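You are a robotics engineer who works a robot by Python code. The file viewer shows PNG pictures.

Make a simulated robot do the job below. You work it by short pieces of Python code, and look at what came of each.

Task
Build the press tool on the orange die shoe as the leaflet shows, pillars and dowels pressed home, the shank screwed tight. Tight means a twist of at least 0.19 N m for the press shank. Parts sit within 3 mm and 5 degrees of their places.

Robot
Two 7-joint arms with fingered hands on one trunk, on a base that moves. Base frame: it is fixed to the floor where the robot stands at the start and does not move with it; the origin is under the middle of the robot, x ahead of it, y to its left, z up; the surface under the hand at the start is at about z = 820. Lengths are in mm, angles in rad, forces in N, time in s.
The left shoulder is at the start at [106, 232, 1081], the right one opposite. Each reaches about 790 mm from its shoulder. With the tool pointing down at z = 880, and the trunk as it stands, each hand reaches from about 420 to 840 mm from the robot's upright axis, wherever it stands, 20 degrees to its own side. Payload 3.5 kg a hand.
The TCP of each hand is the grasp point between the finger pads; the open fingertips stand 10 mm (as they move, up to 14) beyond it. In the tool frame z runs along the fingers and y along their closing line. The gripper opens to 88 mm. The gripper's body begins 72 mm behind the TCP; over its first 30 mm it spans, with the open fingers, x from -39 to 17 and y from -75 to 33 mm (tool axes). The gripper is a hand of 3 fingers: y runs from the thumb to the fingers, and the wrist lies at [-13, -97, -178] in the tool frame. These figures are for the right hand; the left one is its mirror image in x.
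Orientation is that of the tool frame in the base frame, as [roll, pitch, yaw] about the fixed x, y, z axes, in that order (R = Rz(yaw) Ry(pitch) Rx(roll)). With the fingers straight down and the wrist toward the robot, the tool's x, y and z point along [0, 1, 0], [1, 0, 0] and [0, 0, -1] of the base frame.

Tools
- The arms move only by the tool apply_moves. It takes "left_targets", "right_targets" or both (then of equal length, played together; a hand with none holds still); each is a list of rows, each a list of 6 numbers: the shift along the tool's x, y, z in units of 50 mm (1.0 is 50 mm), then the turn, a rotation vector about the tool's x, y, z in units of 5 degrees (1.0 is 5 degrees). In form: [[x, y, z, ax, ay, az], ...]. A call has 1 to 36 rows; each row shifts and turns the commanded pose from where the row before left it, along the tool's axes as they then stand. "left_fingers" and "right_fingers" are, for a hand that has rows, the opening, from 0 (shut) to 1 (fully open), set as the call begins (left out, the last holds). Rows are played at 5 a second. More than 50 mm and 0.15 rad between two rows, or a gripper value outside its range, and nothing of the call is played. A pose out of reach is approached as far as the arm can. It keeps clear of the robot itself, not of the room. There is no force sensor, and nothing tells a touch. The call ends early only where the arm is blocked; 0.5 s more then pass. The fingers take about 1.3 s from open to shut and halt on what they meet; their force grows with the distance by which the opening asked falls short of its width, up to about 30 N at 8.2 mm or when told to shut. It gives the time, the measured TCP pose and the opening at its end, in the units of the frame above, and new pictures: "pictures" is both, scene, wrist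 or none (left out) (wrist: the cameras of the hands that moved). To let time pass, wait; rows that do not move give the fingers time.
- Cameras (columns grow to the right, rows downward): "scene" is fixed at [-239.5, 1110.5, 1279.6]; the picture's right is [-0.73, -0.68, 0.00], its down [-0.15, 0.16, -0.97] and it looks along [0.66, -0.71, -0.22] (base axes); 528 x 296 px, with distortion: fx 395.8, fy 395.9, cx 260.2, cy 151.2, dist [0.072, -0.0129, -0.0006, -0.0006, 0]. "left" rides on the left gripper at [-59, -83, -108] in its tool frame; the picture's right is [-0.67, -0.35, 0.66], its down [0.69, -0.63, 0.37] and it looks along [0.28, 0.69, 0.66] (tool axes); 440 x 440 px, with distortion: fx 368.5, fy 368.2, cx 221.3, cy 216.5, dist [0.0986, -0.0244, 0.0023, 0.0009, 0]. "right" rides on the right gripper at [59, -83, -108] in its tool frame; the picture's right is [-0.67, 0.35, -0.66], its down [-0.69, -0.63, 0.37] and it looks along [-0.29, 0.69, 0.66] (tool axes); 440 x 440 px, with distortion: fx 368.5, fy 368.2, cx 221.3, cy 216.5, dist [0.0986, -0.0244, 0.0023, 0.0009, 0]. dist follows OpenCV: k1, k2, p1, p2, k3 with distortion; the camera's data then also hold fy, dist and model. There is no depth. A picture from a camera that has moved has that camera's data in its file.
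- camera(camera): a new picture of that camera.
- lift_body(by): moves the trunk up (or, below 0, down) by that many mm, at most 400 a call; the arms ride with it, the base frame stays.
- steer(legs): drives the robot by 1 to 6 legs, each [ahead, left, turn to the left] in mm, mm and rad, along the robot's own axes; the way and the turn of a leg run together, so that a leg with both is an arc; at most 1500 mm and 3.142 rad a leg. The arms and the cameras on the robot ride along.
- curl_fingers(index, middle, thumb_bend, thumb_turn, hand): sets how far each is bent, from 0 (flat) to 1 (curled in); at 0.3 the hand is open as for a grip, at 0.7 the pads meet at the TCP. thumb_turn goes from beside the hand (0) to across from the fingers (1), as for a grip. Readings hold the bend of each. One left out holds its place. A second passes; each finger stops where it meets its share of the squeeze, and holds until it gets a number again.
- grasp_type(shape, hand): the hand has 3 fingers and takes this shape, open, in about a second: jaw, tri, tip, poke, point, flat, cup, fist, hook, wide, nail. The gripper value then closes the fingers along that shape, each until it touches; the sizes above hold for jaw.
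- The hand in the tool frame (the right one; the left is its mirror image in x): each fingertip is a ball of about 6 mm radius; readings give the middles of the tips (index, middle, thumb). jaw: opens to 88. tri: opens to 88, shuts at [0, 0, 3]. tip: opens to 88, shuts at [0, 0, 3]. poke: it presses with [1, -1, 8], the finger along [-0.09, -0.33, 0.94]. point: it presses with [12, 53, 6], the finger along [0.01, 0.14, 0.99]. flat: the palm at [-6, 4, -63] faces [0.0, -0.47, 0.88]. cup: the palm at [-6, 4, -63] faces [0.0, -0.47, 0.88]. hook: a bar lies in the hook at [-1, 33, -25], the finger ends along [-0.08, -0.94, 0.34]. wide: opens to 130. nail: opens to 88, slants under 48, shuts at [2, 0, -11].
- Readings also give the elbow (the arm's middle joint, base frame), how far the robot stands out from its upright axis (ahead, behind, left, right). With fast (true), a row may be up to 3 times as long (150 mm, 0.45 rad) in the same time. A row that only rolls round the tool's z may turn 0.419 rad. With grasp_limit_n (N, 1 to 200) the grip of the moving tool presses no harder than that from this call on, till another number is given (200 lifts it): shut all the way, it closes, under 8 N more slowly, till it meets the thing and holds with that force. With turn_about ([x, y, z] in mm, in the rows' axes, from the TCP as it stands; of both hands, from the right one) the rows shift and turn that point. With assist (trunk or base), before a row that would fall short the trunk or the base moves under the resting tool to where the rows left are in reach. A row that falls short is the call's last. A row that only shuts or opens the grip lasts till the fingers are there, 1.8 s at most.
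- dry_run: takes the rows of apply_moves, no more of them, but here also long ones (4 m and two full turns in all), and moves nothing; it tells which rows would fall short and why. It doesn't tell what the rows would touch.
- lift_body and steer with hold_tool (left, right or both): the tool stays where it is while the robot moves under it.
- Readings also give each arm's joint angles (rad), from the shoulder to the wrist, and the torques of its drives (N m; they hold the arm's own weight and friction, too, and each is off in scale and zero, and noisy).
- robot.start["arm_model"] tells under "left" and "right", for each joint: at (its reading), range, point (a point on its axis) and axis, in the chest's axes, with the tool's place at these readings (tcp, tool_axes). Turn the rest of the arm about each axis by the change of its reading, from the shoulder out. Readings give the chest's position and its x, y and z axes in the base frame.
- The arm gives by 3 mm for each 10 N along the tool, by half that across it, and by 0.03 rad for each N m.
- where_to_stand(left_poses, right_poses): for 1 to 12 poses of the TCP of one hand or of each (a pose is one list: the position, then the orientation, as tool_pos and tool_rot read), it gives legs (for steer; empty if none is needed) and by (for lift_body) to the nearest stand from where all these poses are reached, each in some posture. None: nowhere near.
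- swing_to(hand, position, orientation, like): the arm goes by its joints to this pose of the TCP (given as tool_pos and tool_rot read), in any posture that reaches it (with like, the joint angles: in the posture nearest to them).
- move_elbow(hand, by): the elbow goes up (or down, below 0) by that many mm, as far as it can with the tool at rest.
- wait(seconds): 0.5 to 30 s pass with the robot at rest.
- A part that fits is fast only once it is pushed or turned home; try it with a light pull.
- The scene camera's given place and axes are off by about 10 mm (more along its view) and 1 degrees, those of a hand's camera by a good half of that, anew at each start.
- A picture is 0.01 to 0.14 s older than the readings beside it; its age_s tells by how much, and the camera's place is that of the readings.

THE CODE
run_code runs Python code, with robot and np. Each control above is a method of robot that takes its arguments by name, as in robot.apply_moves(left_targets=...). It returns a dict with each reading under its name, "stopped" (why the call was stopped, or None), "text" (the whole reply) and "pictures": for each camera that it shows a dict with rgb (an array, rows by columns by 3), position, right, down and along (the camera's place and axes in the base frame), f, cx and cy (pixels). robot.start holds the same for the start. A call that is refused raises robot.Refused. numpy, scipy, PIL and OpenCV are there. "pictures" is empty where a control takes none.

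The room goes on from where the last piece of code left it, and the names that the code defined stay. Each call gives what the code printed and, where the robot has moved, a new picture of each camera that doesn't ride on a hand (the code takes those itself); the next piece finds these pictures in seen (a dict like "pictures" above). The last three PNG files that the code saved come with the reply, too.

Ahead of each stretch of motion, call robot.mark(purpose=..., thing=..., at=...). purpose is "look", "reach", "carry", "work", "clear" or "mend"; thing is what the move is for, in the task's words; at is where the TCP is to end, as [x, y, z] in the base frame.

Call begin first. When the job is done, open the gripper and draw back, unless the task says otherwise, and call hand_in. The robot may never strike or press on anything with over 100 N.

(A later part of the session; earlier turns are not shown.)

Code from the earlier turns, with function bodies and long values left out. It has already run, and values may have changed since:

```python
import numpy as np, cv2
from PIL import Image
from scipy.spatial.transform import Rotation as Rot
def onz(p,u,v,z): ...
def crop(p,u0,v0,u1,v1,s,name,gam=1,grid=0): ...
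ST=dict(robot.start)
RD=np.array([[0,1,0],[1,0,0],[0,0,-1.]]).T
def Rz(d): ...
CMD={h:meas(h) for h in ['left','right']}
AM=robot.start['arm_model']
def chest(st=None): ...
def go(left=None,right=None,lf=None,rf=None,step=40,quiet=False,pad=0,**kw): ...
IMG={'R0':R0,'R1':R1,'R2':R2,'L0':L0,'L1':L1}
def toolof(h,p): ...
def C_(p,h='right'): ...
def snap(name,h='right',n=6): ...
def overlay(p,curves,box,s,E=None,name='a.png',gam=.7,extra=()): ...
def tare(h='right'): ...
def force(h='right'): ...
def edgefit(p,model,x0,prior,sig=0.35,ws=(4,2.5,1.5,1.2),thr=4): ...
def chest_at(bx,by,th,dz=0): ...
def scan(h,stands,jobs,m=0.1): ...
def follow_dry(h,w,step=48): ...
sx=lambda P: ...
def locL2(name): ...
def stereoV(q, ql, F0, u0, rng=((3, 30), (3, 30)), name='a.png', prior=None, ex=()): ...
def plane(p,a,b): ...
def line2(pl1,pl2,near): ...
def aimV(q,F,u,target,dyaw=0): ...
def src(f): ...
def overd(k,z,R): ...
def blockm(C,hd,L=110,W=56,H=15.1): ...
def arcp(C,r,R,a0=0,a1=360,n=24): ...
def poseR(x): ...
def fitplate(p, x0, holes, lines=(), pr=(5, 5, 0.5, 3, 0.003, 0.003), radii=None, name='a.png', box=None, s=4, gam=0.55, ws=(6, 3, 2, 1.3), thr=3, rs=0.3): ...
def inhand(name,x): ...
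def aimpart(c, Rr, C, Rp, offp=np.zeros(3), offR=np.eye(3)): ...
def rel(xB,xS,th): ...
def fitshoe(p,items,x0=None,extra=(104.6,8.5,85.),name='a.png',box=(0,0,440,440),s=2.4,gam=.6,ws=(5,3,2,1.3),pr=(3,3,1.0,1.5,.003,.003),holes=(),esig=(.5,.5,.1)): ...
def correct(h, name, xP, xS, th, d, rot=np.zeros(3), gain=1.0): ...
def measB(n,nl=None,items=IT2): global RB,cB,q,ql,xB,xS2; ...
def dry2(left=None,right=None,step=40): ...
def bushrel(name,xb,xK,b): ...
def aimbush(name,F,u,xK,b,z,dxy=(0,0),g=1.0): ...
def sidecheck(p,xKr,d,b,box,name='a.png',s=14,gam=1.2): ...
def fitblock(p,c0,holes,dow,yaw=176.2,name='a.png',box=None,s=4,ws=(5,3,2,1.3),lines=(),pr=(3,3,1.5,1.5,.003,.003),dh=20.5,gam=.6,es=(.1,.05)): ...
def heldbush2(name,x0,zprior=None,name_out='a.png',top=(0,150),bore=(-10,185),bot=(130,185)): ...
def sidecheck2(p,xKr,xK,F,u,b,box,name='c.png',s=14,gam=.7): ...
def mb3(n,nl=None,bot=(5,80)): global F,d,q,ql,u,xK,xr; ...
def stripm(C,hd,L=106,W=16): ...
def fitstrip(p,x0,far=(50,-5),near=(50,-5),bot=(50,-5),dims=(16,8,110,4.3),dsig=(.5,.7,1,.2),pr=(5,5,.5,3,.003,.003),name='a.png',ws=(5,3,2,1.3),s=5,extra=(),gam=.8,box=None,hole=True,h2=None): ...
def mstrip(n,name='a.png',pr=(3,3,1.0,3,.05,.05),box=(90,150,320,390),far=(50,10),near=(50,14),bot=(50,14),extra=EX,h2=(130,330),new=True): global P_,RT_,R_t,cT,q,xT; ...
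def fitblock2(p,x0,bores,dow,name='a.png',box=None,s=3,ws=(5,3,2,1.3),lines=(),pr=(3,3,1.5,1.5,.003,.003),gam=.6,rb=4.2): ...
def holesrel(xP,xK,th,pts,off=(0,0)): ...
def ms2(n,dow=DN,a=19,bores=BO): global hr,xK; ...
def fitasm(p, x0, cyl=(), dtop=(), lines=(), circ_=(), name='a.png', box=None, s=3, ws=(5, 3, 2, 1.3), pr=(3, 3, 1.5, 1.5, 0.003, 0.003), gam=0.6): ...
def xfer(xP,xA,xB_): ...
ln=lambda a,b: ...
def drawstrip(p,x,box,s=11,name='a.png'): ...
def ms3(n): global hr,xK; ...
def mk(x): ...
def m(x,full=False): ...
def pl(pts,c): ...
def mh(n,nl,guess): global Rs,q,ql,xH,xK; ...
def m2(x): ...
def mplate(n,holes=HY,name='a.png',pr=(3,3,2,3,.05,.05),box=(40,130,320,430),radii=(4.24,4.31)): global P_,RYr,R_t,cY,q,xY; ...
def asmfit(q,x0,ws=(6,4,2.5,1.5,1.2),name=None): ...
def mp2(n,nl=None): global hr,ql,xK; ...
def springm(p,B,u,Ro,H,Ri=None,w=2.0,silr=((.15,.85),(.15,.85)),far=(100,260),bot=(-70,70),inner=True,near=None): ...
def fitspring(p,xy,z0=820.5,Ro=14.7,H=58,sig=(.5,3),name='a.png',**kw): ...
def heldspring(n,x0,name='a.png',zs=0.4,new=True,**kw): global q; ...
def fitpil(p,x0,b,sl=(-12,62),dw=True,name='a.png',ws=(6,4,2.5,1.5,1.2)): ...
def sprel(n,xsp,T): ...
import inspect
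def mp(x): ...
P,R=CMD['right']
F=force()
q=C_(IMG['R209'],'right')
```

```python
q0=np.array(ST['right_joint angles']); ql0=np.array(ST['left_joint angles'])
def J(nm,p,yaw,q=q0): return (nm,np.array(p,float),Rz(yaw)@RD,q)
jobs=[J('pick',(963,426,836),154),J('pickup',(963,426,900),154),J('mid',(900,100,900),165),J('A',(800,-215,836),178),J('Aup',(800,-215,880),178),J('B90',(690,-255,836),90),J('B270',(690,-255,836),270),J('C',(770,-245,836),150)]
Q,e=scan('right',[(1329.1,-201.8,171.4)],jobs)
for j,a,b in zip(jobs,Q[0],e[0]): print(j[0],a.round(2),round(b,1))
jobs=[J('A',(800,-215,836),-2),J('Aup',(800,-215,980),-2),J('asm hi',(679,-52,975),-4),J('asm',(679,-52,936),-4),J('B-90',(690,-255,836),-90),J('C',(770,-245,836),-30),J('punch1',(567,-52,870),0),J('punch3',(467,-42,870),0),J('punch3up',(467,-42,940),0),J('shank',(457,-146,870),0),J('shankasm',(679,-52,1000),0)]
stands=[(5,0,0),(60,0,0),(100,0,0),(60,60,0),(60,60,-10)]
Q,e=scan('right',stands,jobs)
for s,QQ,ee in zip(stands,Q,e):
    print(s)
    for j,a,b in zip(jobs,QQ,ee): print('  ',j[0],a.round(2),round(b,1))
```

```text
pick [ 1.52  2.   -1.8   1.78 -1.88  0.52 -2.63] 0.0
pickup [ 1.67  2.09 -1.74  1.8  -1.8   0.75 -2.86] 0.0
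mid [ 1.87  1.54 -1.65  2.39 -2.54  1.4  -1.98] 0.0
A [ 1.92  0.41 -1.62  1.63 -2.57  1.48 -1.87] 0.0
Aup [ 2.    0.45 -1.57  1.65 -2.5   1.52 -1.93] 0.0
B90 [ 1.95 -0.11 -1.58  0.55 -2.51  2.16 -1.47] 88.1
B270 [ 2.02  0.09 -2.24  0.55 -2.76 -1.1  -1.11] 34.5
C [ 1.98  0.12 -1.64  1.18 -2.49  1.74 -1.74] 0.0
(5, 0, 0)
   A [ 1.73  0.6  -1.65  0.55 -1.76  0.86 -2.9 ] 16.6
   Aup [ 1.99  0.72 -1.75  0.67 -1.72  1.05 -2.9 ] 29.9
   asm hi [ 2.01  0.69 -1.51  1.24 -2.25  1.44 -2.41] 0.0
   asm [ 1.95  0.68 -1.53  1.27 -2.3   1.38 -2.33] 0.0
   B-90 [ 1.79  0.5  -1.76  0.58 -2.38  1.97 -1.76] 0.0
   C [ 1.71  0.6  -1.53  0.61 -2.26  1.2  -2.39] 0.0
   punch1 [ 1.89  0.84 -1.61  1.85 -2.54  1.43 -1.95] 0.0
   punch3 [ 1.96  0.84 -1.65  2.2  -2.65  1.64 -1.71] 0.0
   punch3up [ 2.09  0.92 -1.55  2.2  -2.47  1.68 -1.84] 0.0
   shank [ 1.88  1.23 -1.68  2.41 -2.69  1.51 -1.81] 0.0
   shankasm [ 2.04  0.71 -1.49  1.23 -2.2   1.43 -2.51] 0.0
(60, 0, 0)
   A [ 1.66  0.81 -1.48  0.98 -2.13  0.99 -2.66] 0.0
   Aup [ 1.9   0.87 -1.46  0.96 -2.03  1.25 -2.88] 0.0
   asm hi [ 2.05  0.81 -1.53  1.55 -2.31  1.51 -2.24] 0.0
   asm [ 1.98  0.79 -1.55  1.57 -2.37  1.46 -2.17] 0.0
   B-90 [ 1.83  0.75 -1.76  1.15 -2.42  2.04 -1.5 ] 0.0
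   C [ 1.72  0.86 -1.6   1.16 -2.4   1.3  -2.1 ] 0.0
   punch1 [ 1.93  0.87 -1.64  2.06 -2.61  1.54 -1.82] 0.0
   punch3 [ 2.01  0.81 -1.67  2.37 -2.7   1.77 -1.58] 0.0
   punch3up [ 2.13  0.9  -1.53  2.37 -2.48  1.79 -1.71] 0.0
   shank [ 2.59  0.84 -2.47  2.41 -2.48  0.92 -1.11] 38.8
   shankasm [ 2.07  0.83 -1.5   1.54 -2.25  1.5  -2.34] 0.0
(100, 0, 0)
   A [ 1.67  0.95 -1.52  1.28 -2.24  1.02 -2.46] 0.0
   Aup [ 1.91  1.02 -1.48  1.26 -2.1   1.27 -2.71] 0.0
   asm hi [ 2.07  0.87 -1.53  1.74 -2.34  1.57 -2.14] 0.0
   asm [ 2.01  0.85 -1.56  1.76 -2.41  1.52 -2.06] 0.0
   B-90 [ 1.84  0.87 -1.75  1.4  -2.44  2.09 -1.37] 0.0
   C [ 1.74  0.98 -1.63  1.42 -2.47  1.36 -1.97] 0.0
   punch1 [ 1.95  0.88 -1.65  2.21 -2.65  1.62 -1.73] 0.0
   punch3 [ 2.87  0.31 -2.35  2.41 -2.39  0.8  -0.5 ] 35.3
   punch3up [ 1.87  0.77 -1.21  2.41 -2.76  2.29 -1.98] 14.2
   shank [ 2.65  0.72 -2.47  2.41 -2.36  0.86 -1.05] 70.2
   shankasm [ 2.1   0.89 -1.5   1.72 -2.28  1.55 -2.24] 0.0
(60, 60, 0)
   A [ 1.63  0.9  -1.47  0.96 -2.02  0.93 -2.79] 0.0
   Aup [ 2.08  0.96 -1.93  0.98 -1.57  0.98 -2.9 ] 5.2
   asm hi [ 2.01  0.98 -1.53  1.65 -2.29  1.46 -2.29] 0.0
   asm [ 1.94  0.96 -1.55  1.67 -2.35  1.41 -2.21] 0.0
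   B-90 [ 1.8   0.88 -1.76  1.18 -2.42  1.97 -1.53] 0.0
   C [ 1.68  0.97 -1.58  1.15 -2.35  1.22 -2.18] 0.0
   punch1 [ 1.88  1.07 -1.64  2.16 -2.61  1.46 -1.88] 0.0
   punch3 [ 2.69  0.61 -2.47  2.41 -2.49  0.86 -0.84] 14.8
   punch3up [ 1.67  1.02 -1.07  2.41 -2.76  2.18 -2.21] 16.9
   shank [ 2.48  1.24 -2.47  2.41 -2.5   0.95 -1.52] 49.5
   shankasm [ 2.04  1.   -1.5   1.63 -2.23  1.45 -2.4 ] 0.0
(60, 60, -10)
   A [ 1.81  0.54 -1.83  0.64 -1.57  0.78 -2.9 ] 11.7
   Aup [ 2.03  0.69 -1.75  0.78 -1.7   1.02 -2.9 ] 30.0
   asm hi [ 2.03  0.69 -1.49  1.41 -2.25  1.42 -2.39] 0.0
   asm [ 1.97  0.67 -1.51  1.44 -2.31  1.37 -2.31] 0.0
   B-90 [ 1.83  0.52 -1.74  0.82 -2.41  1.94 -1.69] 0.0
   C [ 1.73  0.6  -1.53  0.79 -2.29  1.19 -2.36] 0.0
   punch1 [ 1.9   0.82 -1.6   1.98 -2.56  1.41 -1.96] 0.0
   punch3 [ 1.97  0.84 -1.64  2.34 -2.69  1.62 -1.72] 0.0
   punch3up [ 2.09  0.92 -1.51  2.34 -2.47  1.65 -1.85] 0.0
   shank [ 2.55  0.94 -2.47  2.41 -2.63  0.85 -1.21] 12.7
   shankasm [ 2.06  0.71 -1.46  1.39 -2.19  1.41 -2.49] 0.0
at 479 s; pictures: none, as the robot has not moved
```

```python
P,R=CMD['right']; PL_,RL_=CMD['left']
RT=Rz(154)@RD
wr=[(P+[0,0,80],None,25),(np.array([760,-110,1000.]),Rz(168)@RD),(np.array([900,60,1000.]),Rz(163)@RD),(np.array([960,300,975.]),Rz(156)@RD),(np.array([975,400,935.]),RT)]
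wl=[(PL_+[0,-10,40],None),(np.array([740,-400,1010.]),Rz(140)@RD),(np.array([815,-458,1060.]),Rz(185)@RD)]
print(dry2(wl,wr))
jobs=[J('A',(795,-228,836),-26),J('Aup',(795,-228,990),-26),J('asm hi',(679,-52,975),-4),J('punch3',(467,-42,870),0),J('punch3up',(467,-42,940),0),J('shank',(457,-146,870),0),J('shankup',(457,-146,960),0),J('shankasm',(679,-52,1020),0)]
stands=[(20,0,0),(35,0,0),(35,0,5),(50,0,5)]
Q,e=scan('right',stands,jobs)
for s,QQ,ee in zip(stands,Q,e):
    print(s)
    for j,a,b in zip(jobs,QQ,ee): print('  ',j[0],a.round(2),round(b,1))
Q,e=scan('right',[(1329.1,-201.8,171.4)],[J('A',(795,-228,836),154),J('A',(795,-228,900),154)]); print(Q.round(2),e)
```

```text
(23, 'every row is in reach\nleft fingertips at the last pose, as now bent (base frame): [[797.0, -456.0, 1058.0], [799.0, -471.0, 1058.0], [833.0, -458.0, 1059.0]]\nright fingertips at the last pose, as now bent (base frame): [[957.0, 402.0, 933.0], [963.0, 417.0, 935.0], [992.0, 392.0, 935.0]]')
(20, 0, 0)
   A [ 1.72  0.55 -1.54  0.55 -2.19  1.14 -2.45] 4.0
   Aup [ 1.97  0.63 -1.57  0.55 -2.13  1.39 -2.68] 7.1
   asm hi [ 2.02  0.73 -1.52  1.34 -2.27  1.46 -2.36] 0.0
   punch3 [ 1.97  0.84 -1.66  2.25 -2.67  1.67 -1.68] 0.0
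   punch3up [ 2.1   0.91 -1.55  2.25 -2.47  1.71 -1.8 ] 0.0
   shank [ 2.6   0.87 -2.47  2.41 -2.59  0.9  -1.06] 6.3
   shankup [ 1.46  1.16 -0.81  2.41 -2.76  2.17 -2.43] 2.7
   shankasm [ 2.08  0.75 -1.49  1.29 -2.19  1.47 -2.5 ] 0.0
(35, 0, 0)
   A [ 1.71  0.63 -1.53  0.71 -2.27  1.19 -2.38] 0.0
   Aup [ 1.97  0.68 -1.55  0.66 -2.18  1.43 -2.64] 0.0
   asm hi [ 2.03  0.76 -1.52  1.42 -2.29  1.48 -2.31] 0.0
   punch3 [ 1.99  0.83 -1.66  2.3  -2.68  1.71 -1.64] 0.0
   punch3up [ 2.11  0.91 -1.54  2.29 -2.48  1.74 -1.77] 0.0
   shank [ 2.57  0.9  -2.47  2.41 -2.55  0.94 -1.13] 18.5
   shankup [ 1.47  1.14 -0.79  2.41 -2.76  2.23 -2.46] 14.3
   shankasm [ 2.09  0.78 -1.49  1.38 -2.21  1.49 -2.46] 0.0
(35, 0, 5)
   A [ 1.69  0.84 -1.56  0.93 -2.3   1.21 -2.26] 0.0
   Aup [ 1.95  0.9  -1.58  0.89 -2.21  1.45 -2.54] 0.0
   asm hi [ 2.02  0.91 -1.54  1.54 -2.31  1.5  -2.26] 0.0
   punch3 [ 1.98  0.93 -1.69  2.38 -2.7   1.74 -1.6 ] 0.0
   punch3up [ 2.11  1.02 -1.56  2.38 -2.48  1.77 -1.74] 0.0
   shank [ 2.53  1.03 -2.47  2.41 -2.5   1.   -1.27] 37.2
   shankup [ 1.36  1.21 -0.66  2.41 -2.76  2.3  -2.53] 30.6
   shankasm [ 2.08  0.93 -1.51  1.5  -2.22  1.52 -2.41] 0.0
(50, 0, 5)
   A [ 1.69  0.9  -1.58  1.06 -2.34  1.23 -2.19] 0.0
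   Aup [ 1.96  0.96 -1.59  1.03 -2.23  1.47 -2.47] 0.0
   asm hi [ 2.03  0.93 -1.55  1.62 -2.32  1.52 -2.22] 0.0
   punch3 [ 2.43  0.77 -2.13  2.41 -2.49  1.3  -1.13] 0.3
   punch3up [ 2.01  1.   -1.44  2.41 -2.56  1.92 -1.79] 1.7
   shank [ 2.54  1.   -2.47  2.41 -2.46  0.99 -1.26] 49.5
   shankup [ 1.38  1.2  -0.65  2.41 -2.76  2.35 -2.55] 42.0
   shankasm [ 2.09  0.96 -1.51  1.58 -2.24  1.54 -2.37] 0.0
[[[ 1.98  0.23 -1.65  1.41 -2.53  1.74 -1.68]
  [ 2.1   0.29 -1.59  1.44 -2.45  1.8  -1.77]]] [[0. 0.]]
at 479 s; pictures: scene
```

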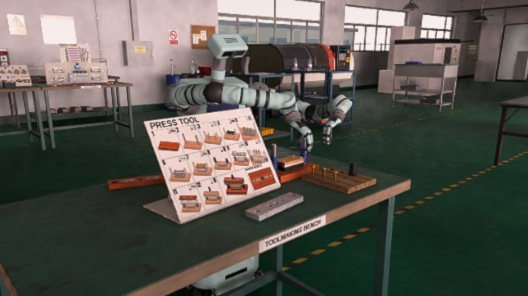

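```python
robot.mark(purpose="clear",thing="spring",at=[677,-140,980])
P,R=CMD['right']
go(right=[(P+[0,0,-1.5],None)],quiet=True)
go(right=[(P+[0,0,-1.5],None)],rf=0.5,grasp_limit_n=200,quiet=True)
go(right=[(P+[0,0,85],None,25)],quiet=True)
q=snap('R210')
Image.fromarray(IMG['R210']['rgb']).resize((880,880)).save('a.png')
robot.mark(purpose="reach",thing="top shoe",at=[963,426,832])
go(left=wl,right=wr[1:],rf=0.9,lf=0.9,step=45)
q=snap('R211')
Image.fromarray(IMG['R211']['rgb']).resize((880,880)).save('b.png')
```

```text
["right joints allow a turn about the tool's z of: [0.873, -0.698]"]
["right joints allow a turn about the tool's z of: [0.873, -0.698]"]
["right joints allow a turn about the tool's z of: [0.698, -0.524]"]
R210 tool [ 675.82 -140.9   986.16] err [-0.9  -0.62  1.66] [ 0.27 -0.14 -0.32] tips [[5.6, 28.3, 3.9], [-9.0, 27.6, 4.2], [-0.5, -29.0, 2.4]]
left t 486.8 pos [ 812.6 -458.7 1059.3] err [-2.4 -0.7 -0.7] deg [0.28 0.06 0.03] w 80.6 q [ 1.42  1.78 -0.65  2.16  2.06 -1.81  1.63]
right t 486.8 pos [977.4 397.8 937.4] err [ 2.4 -2.2  2.4] deg [ 0.22  0.06 -0.08] w 80.5 q [ 1.9   2.21 -1.78  1.96 -1.94  0.99 -2.87]
["left joints allow a turn about the tool's z of: [1.571, -0.873]", "right joints allow a turn about the tool's z of: [6.283, 0.0]"]
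R211 tool [977.72 398.5  936.37] err [ 2.72 -1.5   1.37] [0.21 0.05 0.14] tips [[5.1, 42.3, 4.2], [-8.5, 45.2, 3.8], [-0.6, -46.6, 1.9]]
at 487 s; pictures: scene, a.png, b.png
```

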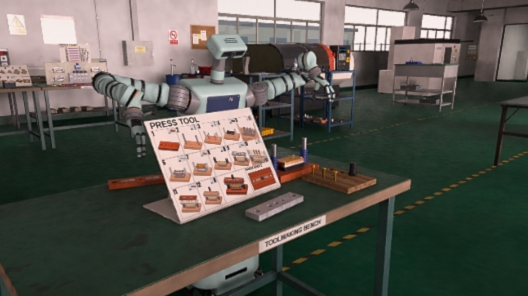

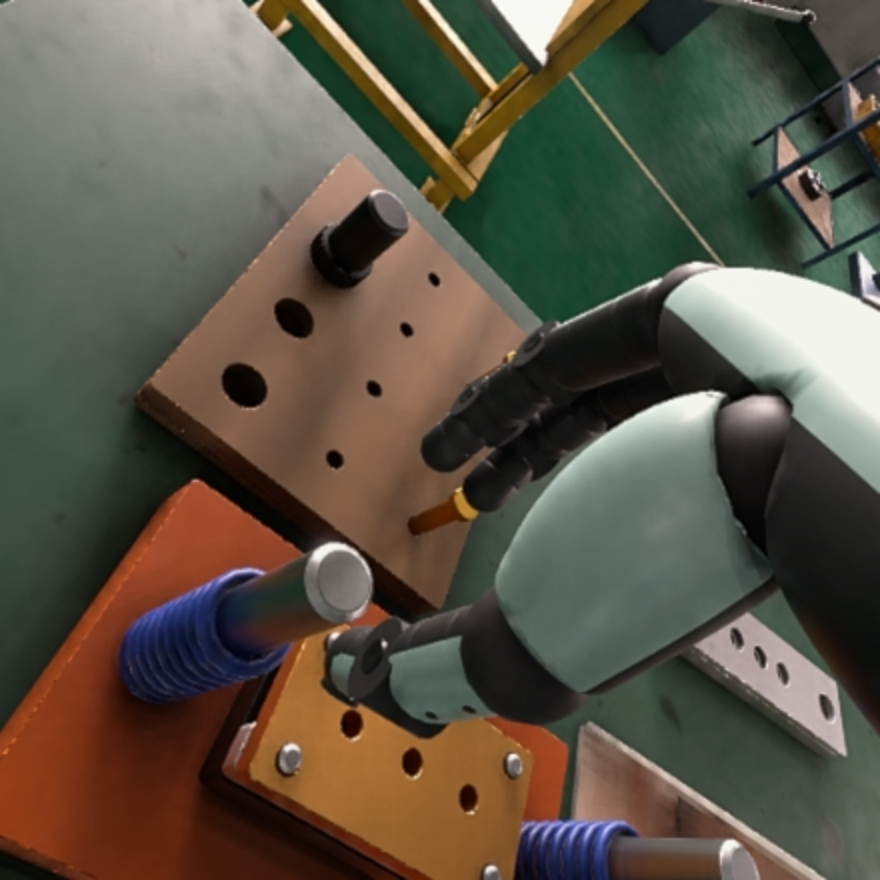

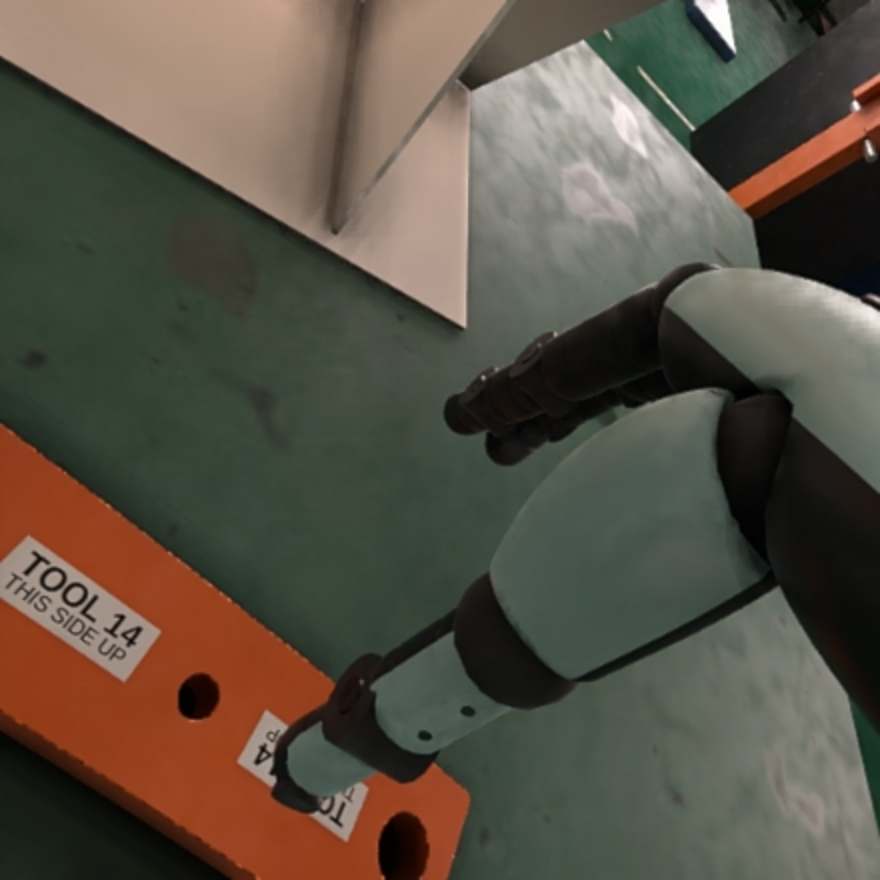

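```python
q=C_(IMG['R211'],'right')
for z in (842.5,845):
    c=onz(q,99.3,348,z); h=onz(q,201.7,424,z); print(z,c,h,np.linalg.norm(c-h),np.degrees(np.arctan2(*(h-c)[1::-1])))
    for uv in [(2,213),(100,290),(234,396),(2,356),(124,439),(226,436)]:
        p_=onz(q,*uv,z)-c; t=(h-c)/np.linalg.norm(h-c); print('  ',uv,round(p_@t,1),round(p_@np.cross([0,0,1],t),1))
crop(q,0,200,260,440,4,'a.png',gam=.6,grid=20);
```

```text
842.5 [995.42 396.62 842.5 ] [1029.11  470.86  842.5 ] 81.5242337250843 65.58743971938107
   (2, 213) -85.0 27.0
   (100, 290) -18.7 25.9
   (234, 396) 99.1 26.3
   (2, 356) -37.7 -26.8
   (124, 439) 38.0 -28.2
   (226, 436) 102.1 3.1
845 [995.89 395.53 845.  ] [1029.18  468.88  845.  ] 80.54361143325704 65.58743971938115
   (2, 213) -84.0 26.7
   (100, 290) -18.4 25.6
   (234, 396) 97.9 26.0
   (2, 356) -37.2 -26.5
   (124, 439) 37.6 -27.9
   (226, 436) 100.9 3.0
at 487 s; pictures: a.png
```

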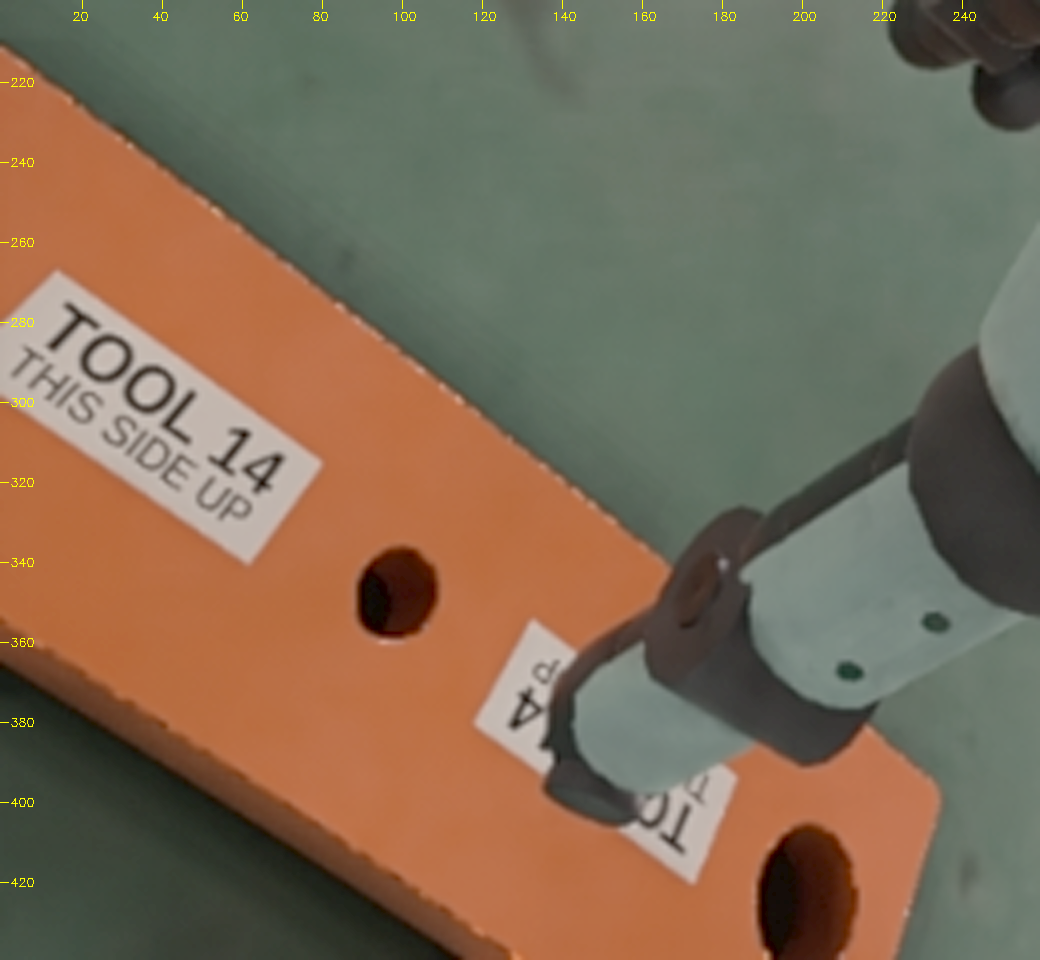

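```python
def mts(x,zt=820.5):
    R=Rz(x[3]); C=x[:3]; W,rc,rp,L=x[4:8]
    ln=lambda a,b:C+np.linspace(np.array(a,float),np.array(b,float),14)@R.T
    # part frame: a across (heading), b along
    return [arcp(C,rc,R,0,345),arcp(C+R@[0,-85,0],rp,R,0,345),ln((W,80,0),(W,-15,0)),ln((-W,35,0),(-W,-35,0)),ln((-W-0.5,30,zt-C[2]),(-W-0.5,-30,zt-C[2])),ln((18,-L,0),(3,-L,0))]
c=onz(q,99.3,348,835)
x0=np.r_[c,155.6,27.5,6,10.2,106]
x,sd,E,e=edgefit(q,mts,x0,lambda x:(x-x0)/np.array([9,9,9,3,3,2,.5,5]),ws=(6,4,2.5,1.5),thr=3); print(x,sd.round(2),e)
overlay(q,mts(x),(0,200,260,440),4,E,name='a.png',gam=.6);
print(IMG['R211']['position'],q['position'],q['along'],IMG['R211']['along'])
```

```text
[993.79 399.88 834.41 155.38  27.93   6.17  10.28 104.8 ] [0.04 0.12 0.2  0.05 0.06 0.05 0.07 0.12] 0.12149211643503147
[1027.3  309.  1044.3] [1034.48  306.27 1050.34] [-0.5   0.56 -0.66] [-0.5   0.56 -0.66]
at 487 s; pictures: a.png
```

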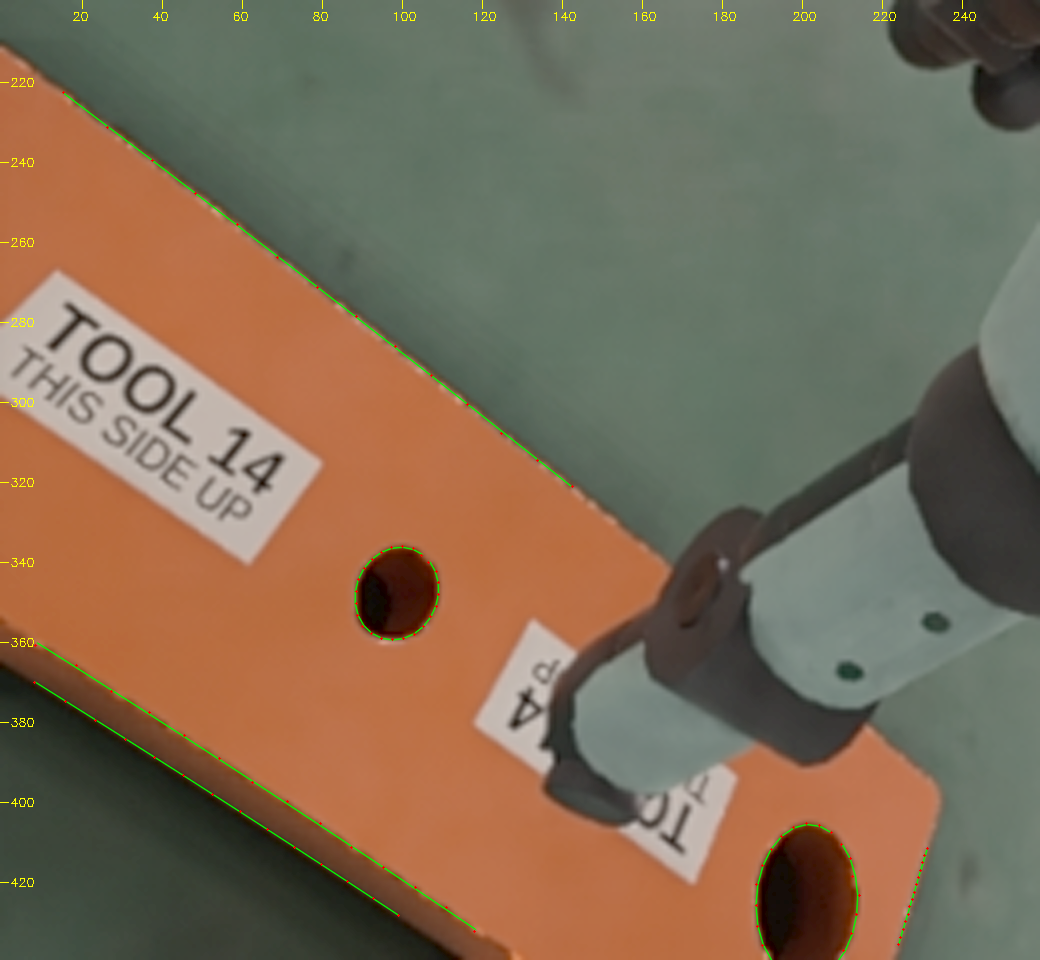

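```python
xTS=x.copy()
robot.mark(purpose="reach",thing="top shoe",at=[994,399,831])
RT=Rz(155.4)@RD
tgt=np.r_[xTS[:2],831.6]+RT@[1.0,0,0]-np.array([2.5,-1.7,1.2])
print(follow_dry('right',[(tgt+[0,0,45],RT),(tgt+[0,0,12],None,20),(tgt+[0,0,2],None,8)]))
go(right=[(tgt+[0,0,45],RT,35),(tgt+[0,0,12],None,20),(tgt+[0,0,2],None,8)],rf=0.85)
q=snap('R212')
HT=[(0,0,0),(0,85,1)]
def mts2(x):
    R=Rz(x[3]); C=x[:3]
    ln=lambda a,b:C+np.linspace(np.array(a,float),np.array(b,float),14)@R.T
    return [arcp(C,6.17,R,0,345),ln((27.9,55,0),(27.9,15,0)),ln((-27.9,35,0),(-27.9,10,0))]
overlay(q,mts2(xTS),(0,140,300,440),3,None,name='a.png',gam=.6);
```

```text
(6, 'every row is in reach\nright fingertips at the last pose, as now bent (base frame): [[950.0, 414.0, 831.0], [955.0, 427.0, 831.0], [1034.0, 381.0, 833.0]]')
right t 488.5 pos [991.6 400.  833.4] err [ 0.73 -0.67  1.  ] deg [ 0.27 -0.09 -0.16] w 76.6 q [ 1.87  2.15 -2.12  1.96 -2.09  0.6  -2.58]
["right joints allow a turn about the tool's z of: [5.76, 0.0]"]
R212 tool [990.63 400.58 834.79] err [-0.24 -0.09  2.39] [ 0.24 -0.09 -0.25] tips [[4.6, 39.8, 5.1], [-9.5, 42.6, 3.3], [0.3, -43.7, 2.9]]
at 488 s; pictures: scene, a.png
```

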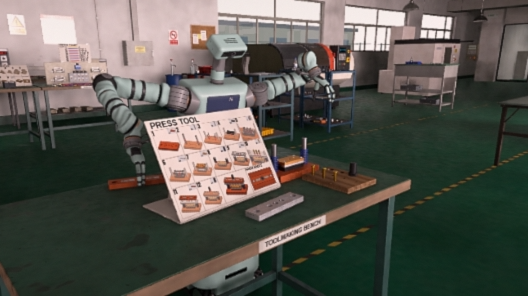

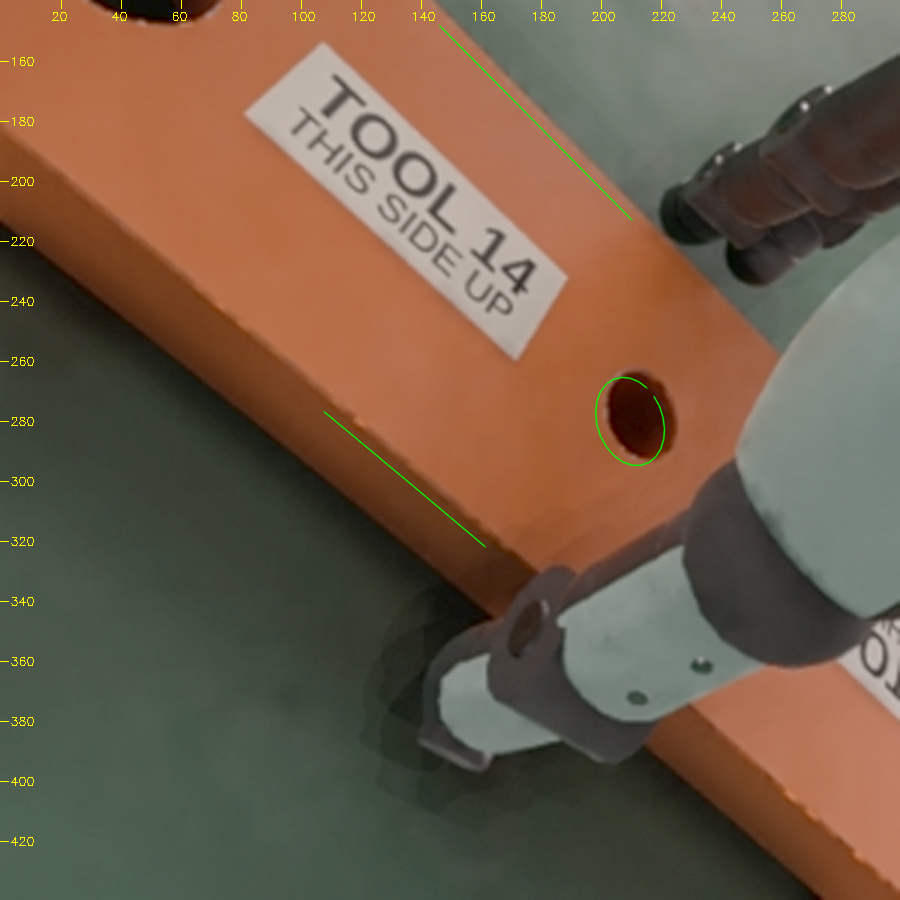

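```python
def mts3(x):
    R=poseR(x); C=x[:3]; W,rc,rp,th=x[6:10]
    ln=lambda a,b:C+np.linspace(np.array(a,float),np.array(b,float),14)@R.T
    return [arcp(C,rc,R,0,345),arcp(C+R@[0,85,0],rp,R,0,345),ln((W,80,0),(W,15,0)),ln((-W,75,0),(-W,10,0)),ln((-W,-20,0),(-W,-35,0)),ln((-W-.5,70,-th),(-W-.5,15,-th)),ln((-W-.5,-20,-th),(-W-.5,-33,-th))]
x0=np.r_[xTS[:4]+[0,0,1.5,0],0,0,27.9,6.17,10.28,14]
x,sd,E,e=edgefit(q,mts3,x0,lambda x:(x-x0)/np.array([9,9,9,3,.003,.003,1,.5,.5,5]),ws=(7,4,2.5,1.5),thr=3); print(x,sd.round(2),e)
overlay(q,mts3(x),(0,80,330,440),3,E,name='a.png',gam=.6); xT2=x.copy(); cT,RT_=inhand('R212',x)
```

```text
[993.21 400.53 836.19 155.2    0.     0.    27.61   6.24  10.21  15.34] [0.07 0.06 0.11 0.08 0.   0.   0.07 0.04 0.04 0.14] 0.17620204809921292
in tool [-1.04 -2.37 -1.39] rel [-0.25  0.12 -0.06]
at 488 s; pictures: a.png
```

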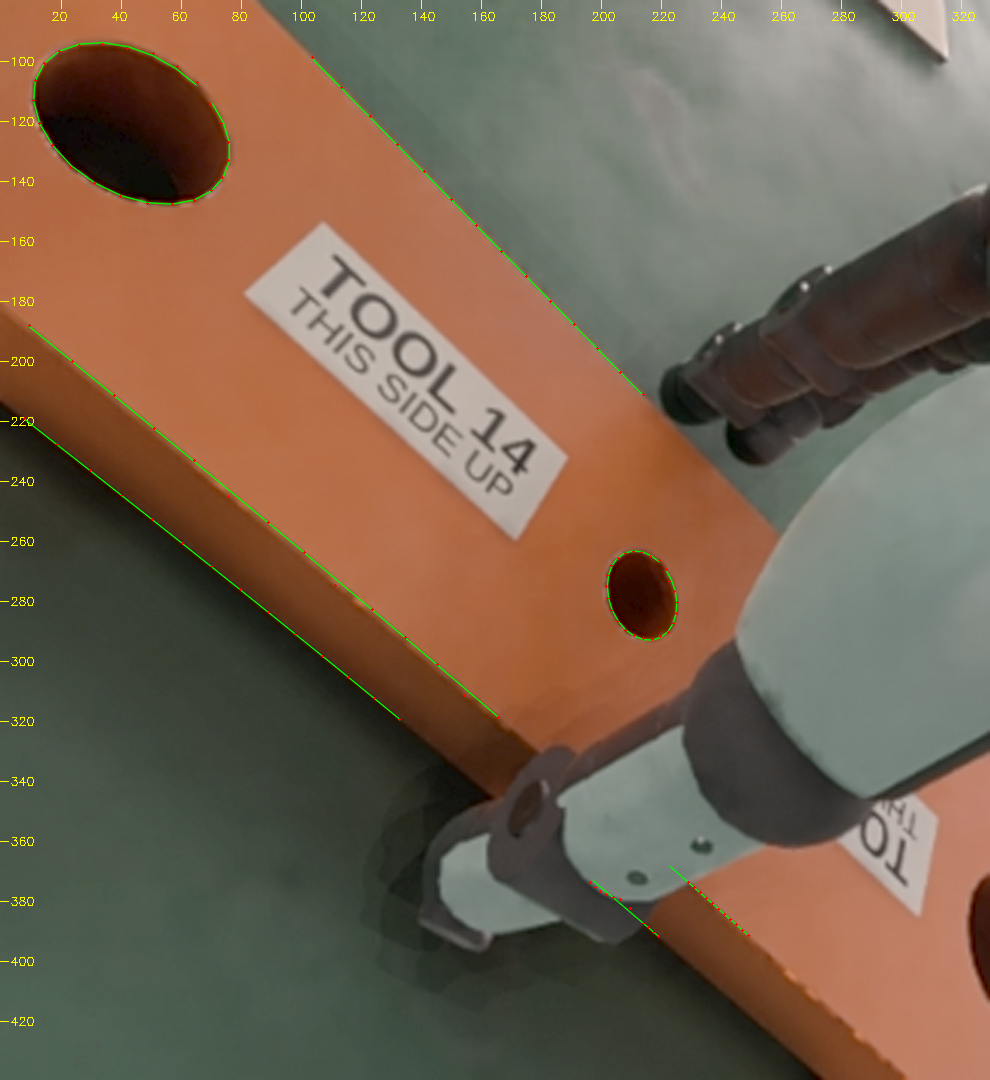

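```python
P,R=CMD['right']
go(right=[(P+R@[0,-1.6,3.0],None)],quiet=True)
go(right=[(CMD['right'][0],None)],rf=0.0,grasp_limit_n=200); tare()
def mtop(n,h='right',name='a.png',pr=(3,3,2,3,.05,.05),new=True):
    global q,cT,RT_,xTT
    q=snap(n,h) if new else C_(IMG[n],h); P_,R_t=toolof(h,IMG[n]); Rp=R_t@RT_; yaw=np.degrees(np.arctan2(Rp[1,0],Rp[0,0]))%360; rv=Rot.from_matrix(Rp@Rz(-yaw)).as_rotvec()
    W=27.61
    xTT=fitplate(q,np.r_[P_+R_t@cT,yaw,rv[:2]],[(0,0,0),(0,85,1)],lines=[((W,80,0),(W,20,0)),((-W,75,0),(-W,15,0))],radii=[6.24,10.21],pr=pr,ws=(7,4,2,1.3),name=name,box=(0,60,330,440),s=2.5,rs=.05); cT,RT_=inhand(n,xTT)
cT=cT+[0,1.6,-3]
mtop('R213',name='b.png')
robot.mark(purpose="carry",thing="top shoe",at=[795,-228,832])
P,R=CMD['right']
go(right=[(P+[0,0,18],None,6)]); force()
mtop('R214')
```

```text
["right joints allow a turn about the tool's z of: [5.76, 0.0]"]
right t 490.7 pos [993.8 398.4 832.5] err [ 1.48 -1.61  3.1 ] deg [ 0.19 -0.13 -0.05] w 51.3 q [ 1.87  2.15 -2.13  1.97 -2.1   0.59 -2.57]
["right joints allow a turn about the tool's z of: [5.76, 0.0]"]
R213 tool [994.06 399.22 831.94] err [ 1.73 -0.79  2.54] [ 0.19 -0.17 -0.18] tips [[5.1, 33.3, 6.3], [-10.2, 32.4, 3.0], [0.9, -29.0, 2.8]]
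plate [992.06 401.21 835.38] yaw 154.44 tilt [0.44 0.38] r [ 6.15 10.24] sd [0.12 0.13 0.17 0.26] [0.31 0.13] e 0.20
in tool [-0.98  2.65 -3.44] rel [-0.61  0.01  0.78]
right t 492.6 pos [994.4 399.3 850.2] err [ 2.08 -0.71  2.8 ] deg [-0.06 -0.14 -0.11] w 47.7 q [ 1.86  2.19 -2.05  1.98 -2.05  0.67 -2.65]
["right joints allow a turn about the tool's z of: [5.76, -0.175]"]
force on thing ~ [ 3.5 -1.5 14.2] dtau [ 3.09  2.02  4.05 -0.11 -0.18 -0.71  0.05]
R214 tool [993.97 399.13 849.94] err [ 1.64 -0.88  2.54] [-0.02 -0.26 -0.07] tips [[4.1, 33.0, 4.7], [-8.9, 32.6, 2.7], [0.6, -29.1, 2.3]]
plate [992.02 400.82 853.12] yaw 153.52 tilt [-0.11  0.4 ] r [ 6.24 10.28] sd [0.11 0.14 0.18 0.25] [0.29 0.13] e 0.19
in tool [-0.73  2.46 -3.19] rel [-0.56  0.37  1.81]
at 493 s; pictures: scene, b.png, a.png
```

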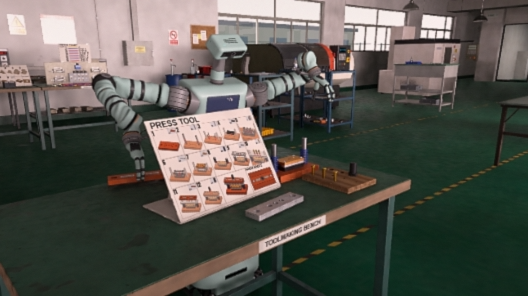

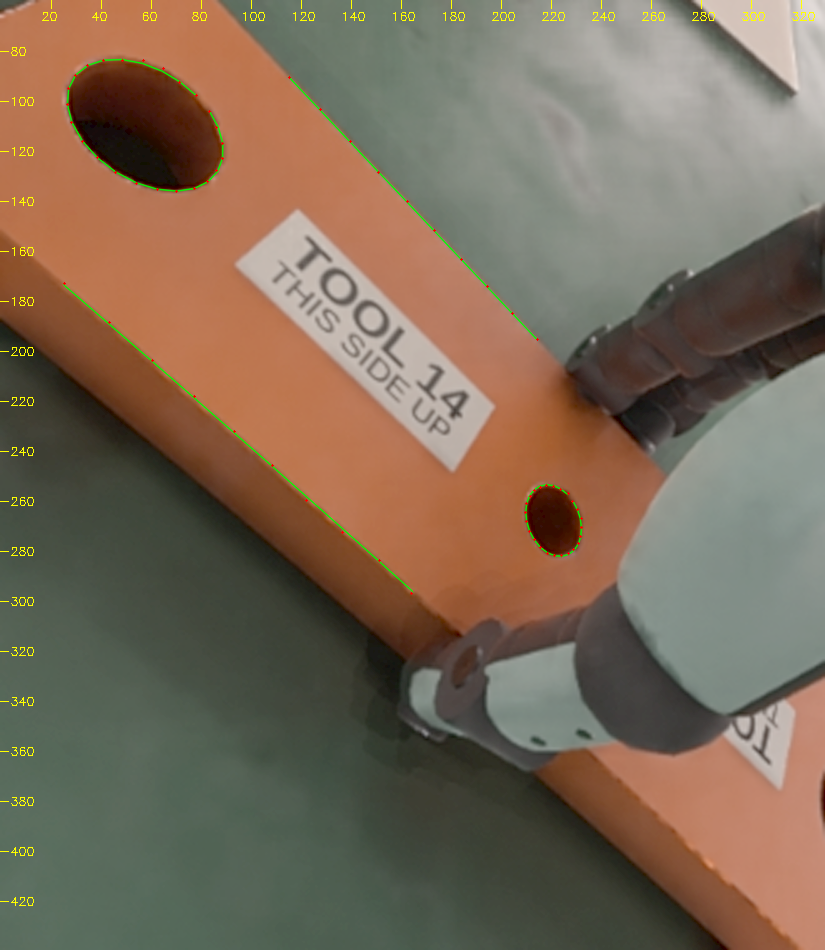

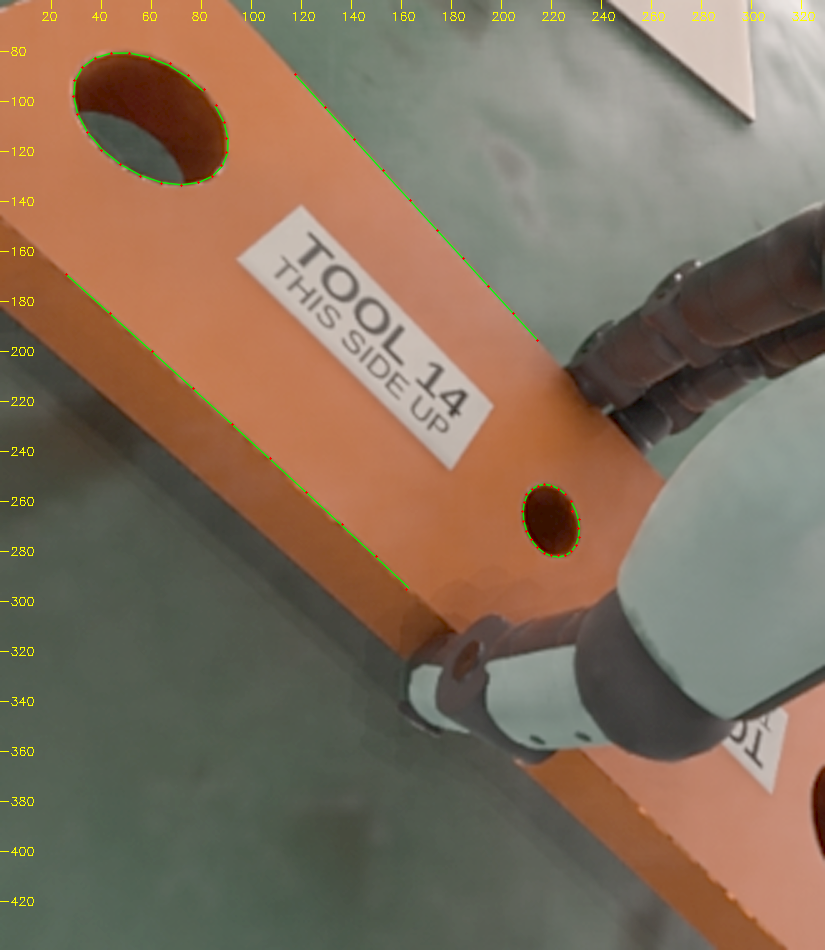

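```python
P,R=CMD['right']
def smooth(h,ctrl,vmax=30,amax=8,v0=0):
    # ctrl: [(pos,R|None)...] ; spline through the points with a trapezoid speed, one waypoint per row
    from scipy.interpolate import PchipInterpolator
    from scipy.spatial.transform import Slerp
    pts=[CMD[h][0]]+[np.array(c[0],float) for c in ctrl]; Rs_=[CMD[h][1]]
    for c in ctrl: Rs_.append(Rs_[-1] if len(c)<2 or c[1] is None else c[1])
    d=[max(np.linalg.norm(b-a),300*Rot.from_matrix(Rb@Ra.T).magnitude(),1e-3) for a,b,Ra,Rb in zip(pts,pts[1:],Rs_,Rs_[1:])]
    s=np.r_[0,np.cumsum(d)]; f=PchipInterpolator(s,np.array(pts)); sl=Slerp(s,Rot.from_matrix(np.array(Rs_))); L=s[-1]
    n=1
    while True:
        v=np.minimum(np.minimum(amax*np.arange(1,n+1)+v0,amax*np.arange(n,0,-1)),vmax)
        if v.sum()>=L: break
        n+=1
    ss=np.clip(np.cumsum(v)/v.sum()*L,0,L)
    return [(f(a),sl(a).as_matrix(),60) for a in ss]
Rp=Rz(156)@RD
w=smooth('right',[((960,310,862),None),((885,90,866),Rz(157)@RD),((830,-110,862),Rz(157)@RD),((797,-228,848),Rp)],vmax=32,amax=6)
print(follow_dry('right',w))
```

```text
(25, 'every row is in reach\nright fingertips at the last pose, as now bent (base frame): [[763.0, -218.0, 843.0], [768.0, -206.0, 845.0], [821.0, -240.0, 845.0]]')
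at 493 s; pictures: scene
```

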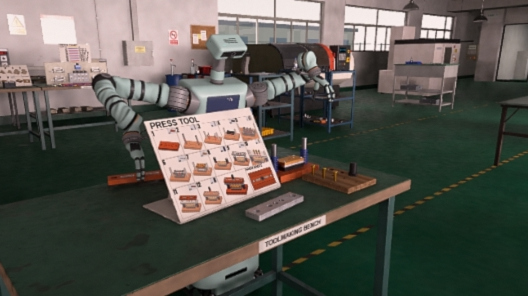

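```python
go(right=w)
mtop('R215')
Image.fromarray(IMG['R215']['rgb']).resize((880,880)).save('b.png'); tare()
```

```text
right t 498.6 pos [ 795.7 -227.9  849.3] err [-1.3  0.1  1.3] deg [ 0.17 -0.18 -0.36] w 47.5 q [ 2.07  0.25 -1.7   1.47 -2.43  1.68 -1.63]
["right joints allow a turn about the tool's z of: [0.524, -1.396]"]
R215 tool [ 793.18 -226.88  849.53] err [-3.82  1.12  1.53] [ 0.1  -0.26 -0.3 ] tips [[5.2, 33.3, 5.1], [-9.1, 33.1, 3.2], [-0.6, -28.9, 3.1]]
plate [ 790.56 -224.39  850.72] yaw 155.78 tilt [-0.32 -0.13] r [ 6.16 10.28] sd [0.1  0.12 0.16 0.24] [0.3  0.12] e 0.16
in tool [-1.2   3.41 -1.2 ] rel [ 0.06  0.44 -0.08]
at 499 s; pictures: scene, a.png, b.png
```

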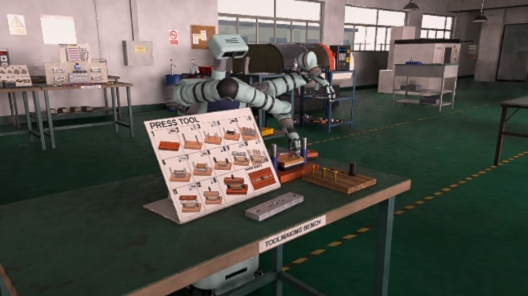

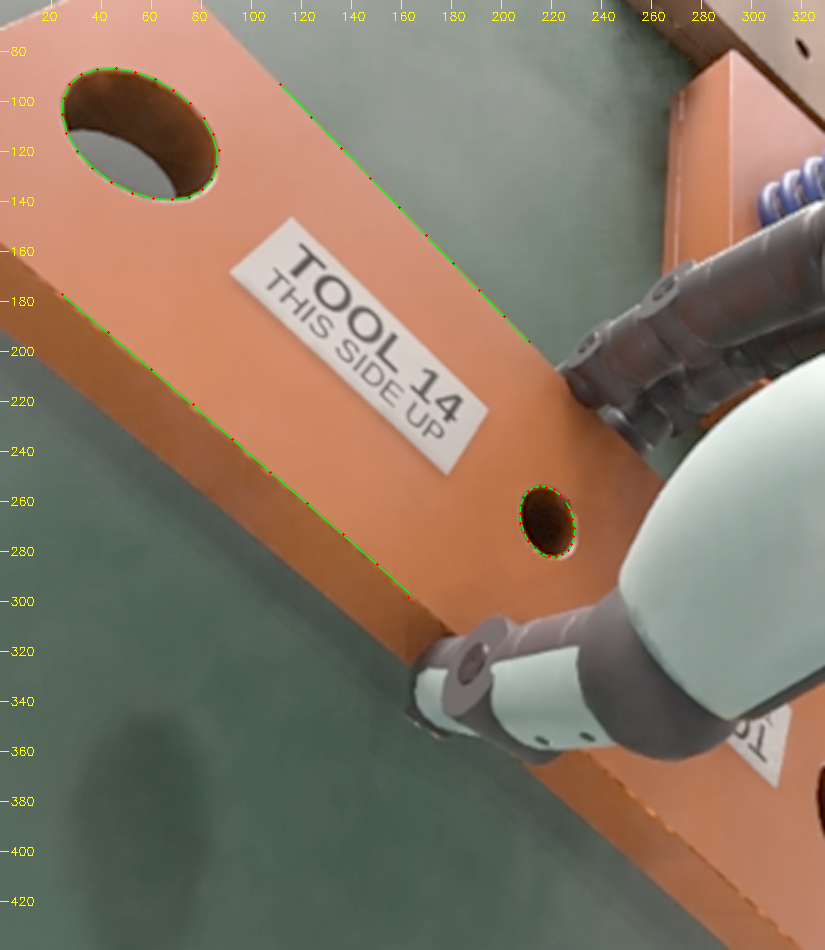

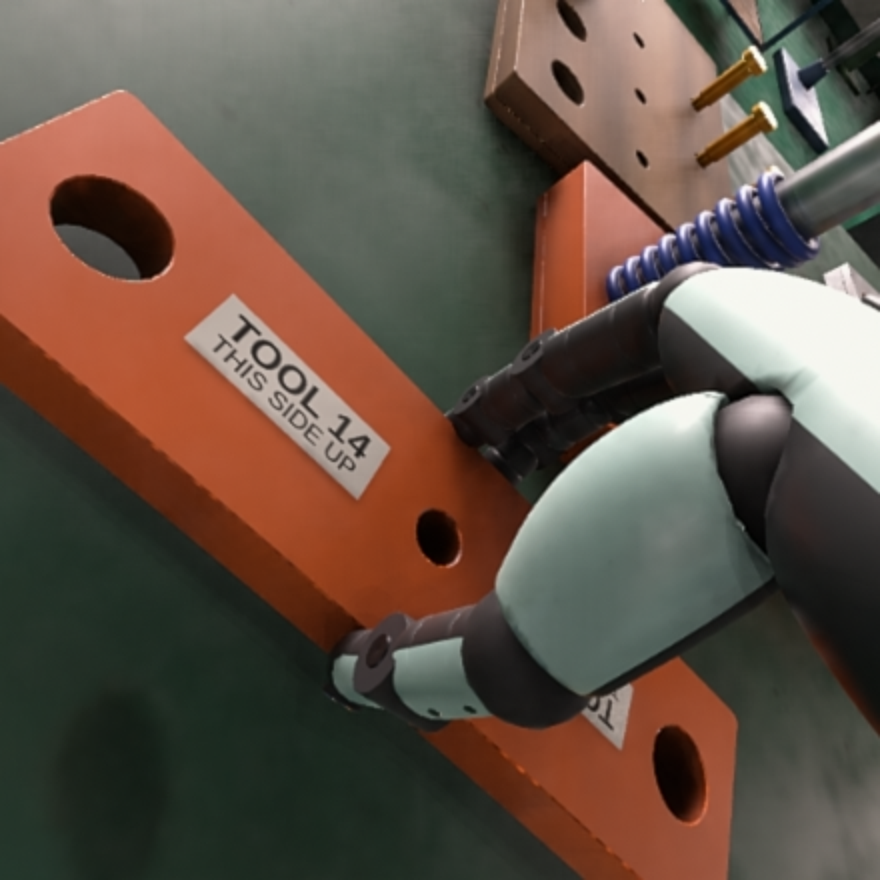

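```python
P,R=CMD['right']
go(right=[(P+[0,0,-11],None,6),(P+[0,0,-17],None,3)]); F=force()
```

```text
right t 499.7 pos [ 794.1 -226.3  833.7] err [-2.9  1.7  2.7] deg [ 0.22  0.06 -0.42] w 47.7 q [ 2.05  0.23 -1.72  1.45 -2.44  1.66 -1.61]
["right joints allow a turn about the tool's z of: [0.698, -1.396]"]
force on thing ~ [ 1.1 -0.8 -6.7] dtau [-3.12 -2.44 -1.25  1.12  0.67  0.11 -0.08]
at 500 s; pictures: scene
```

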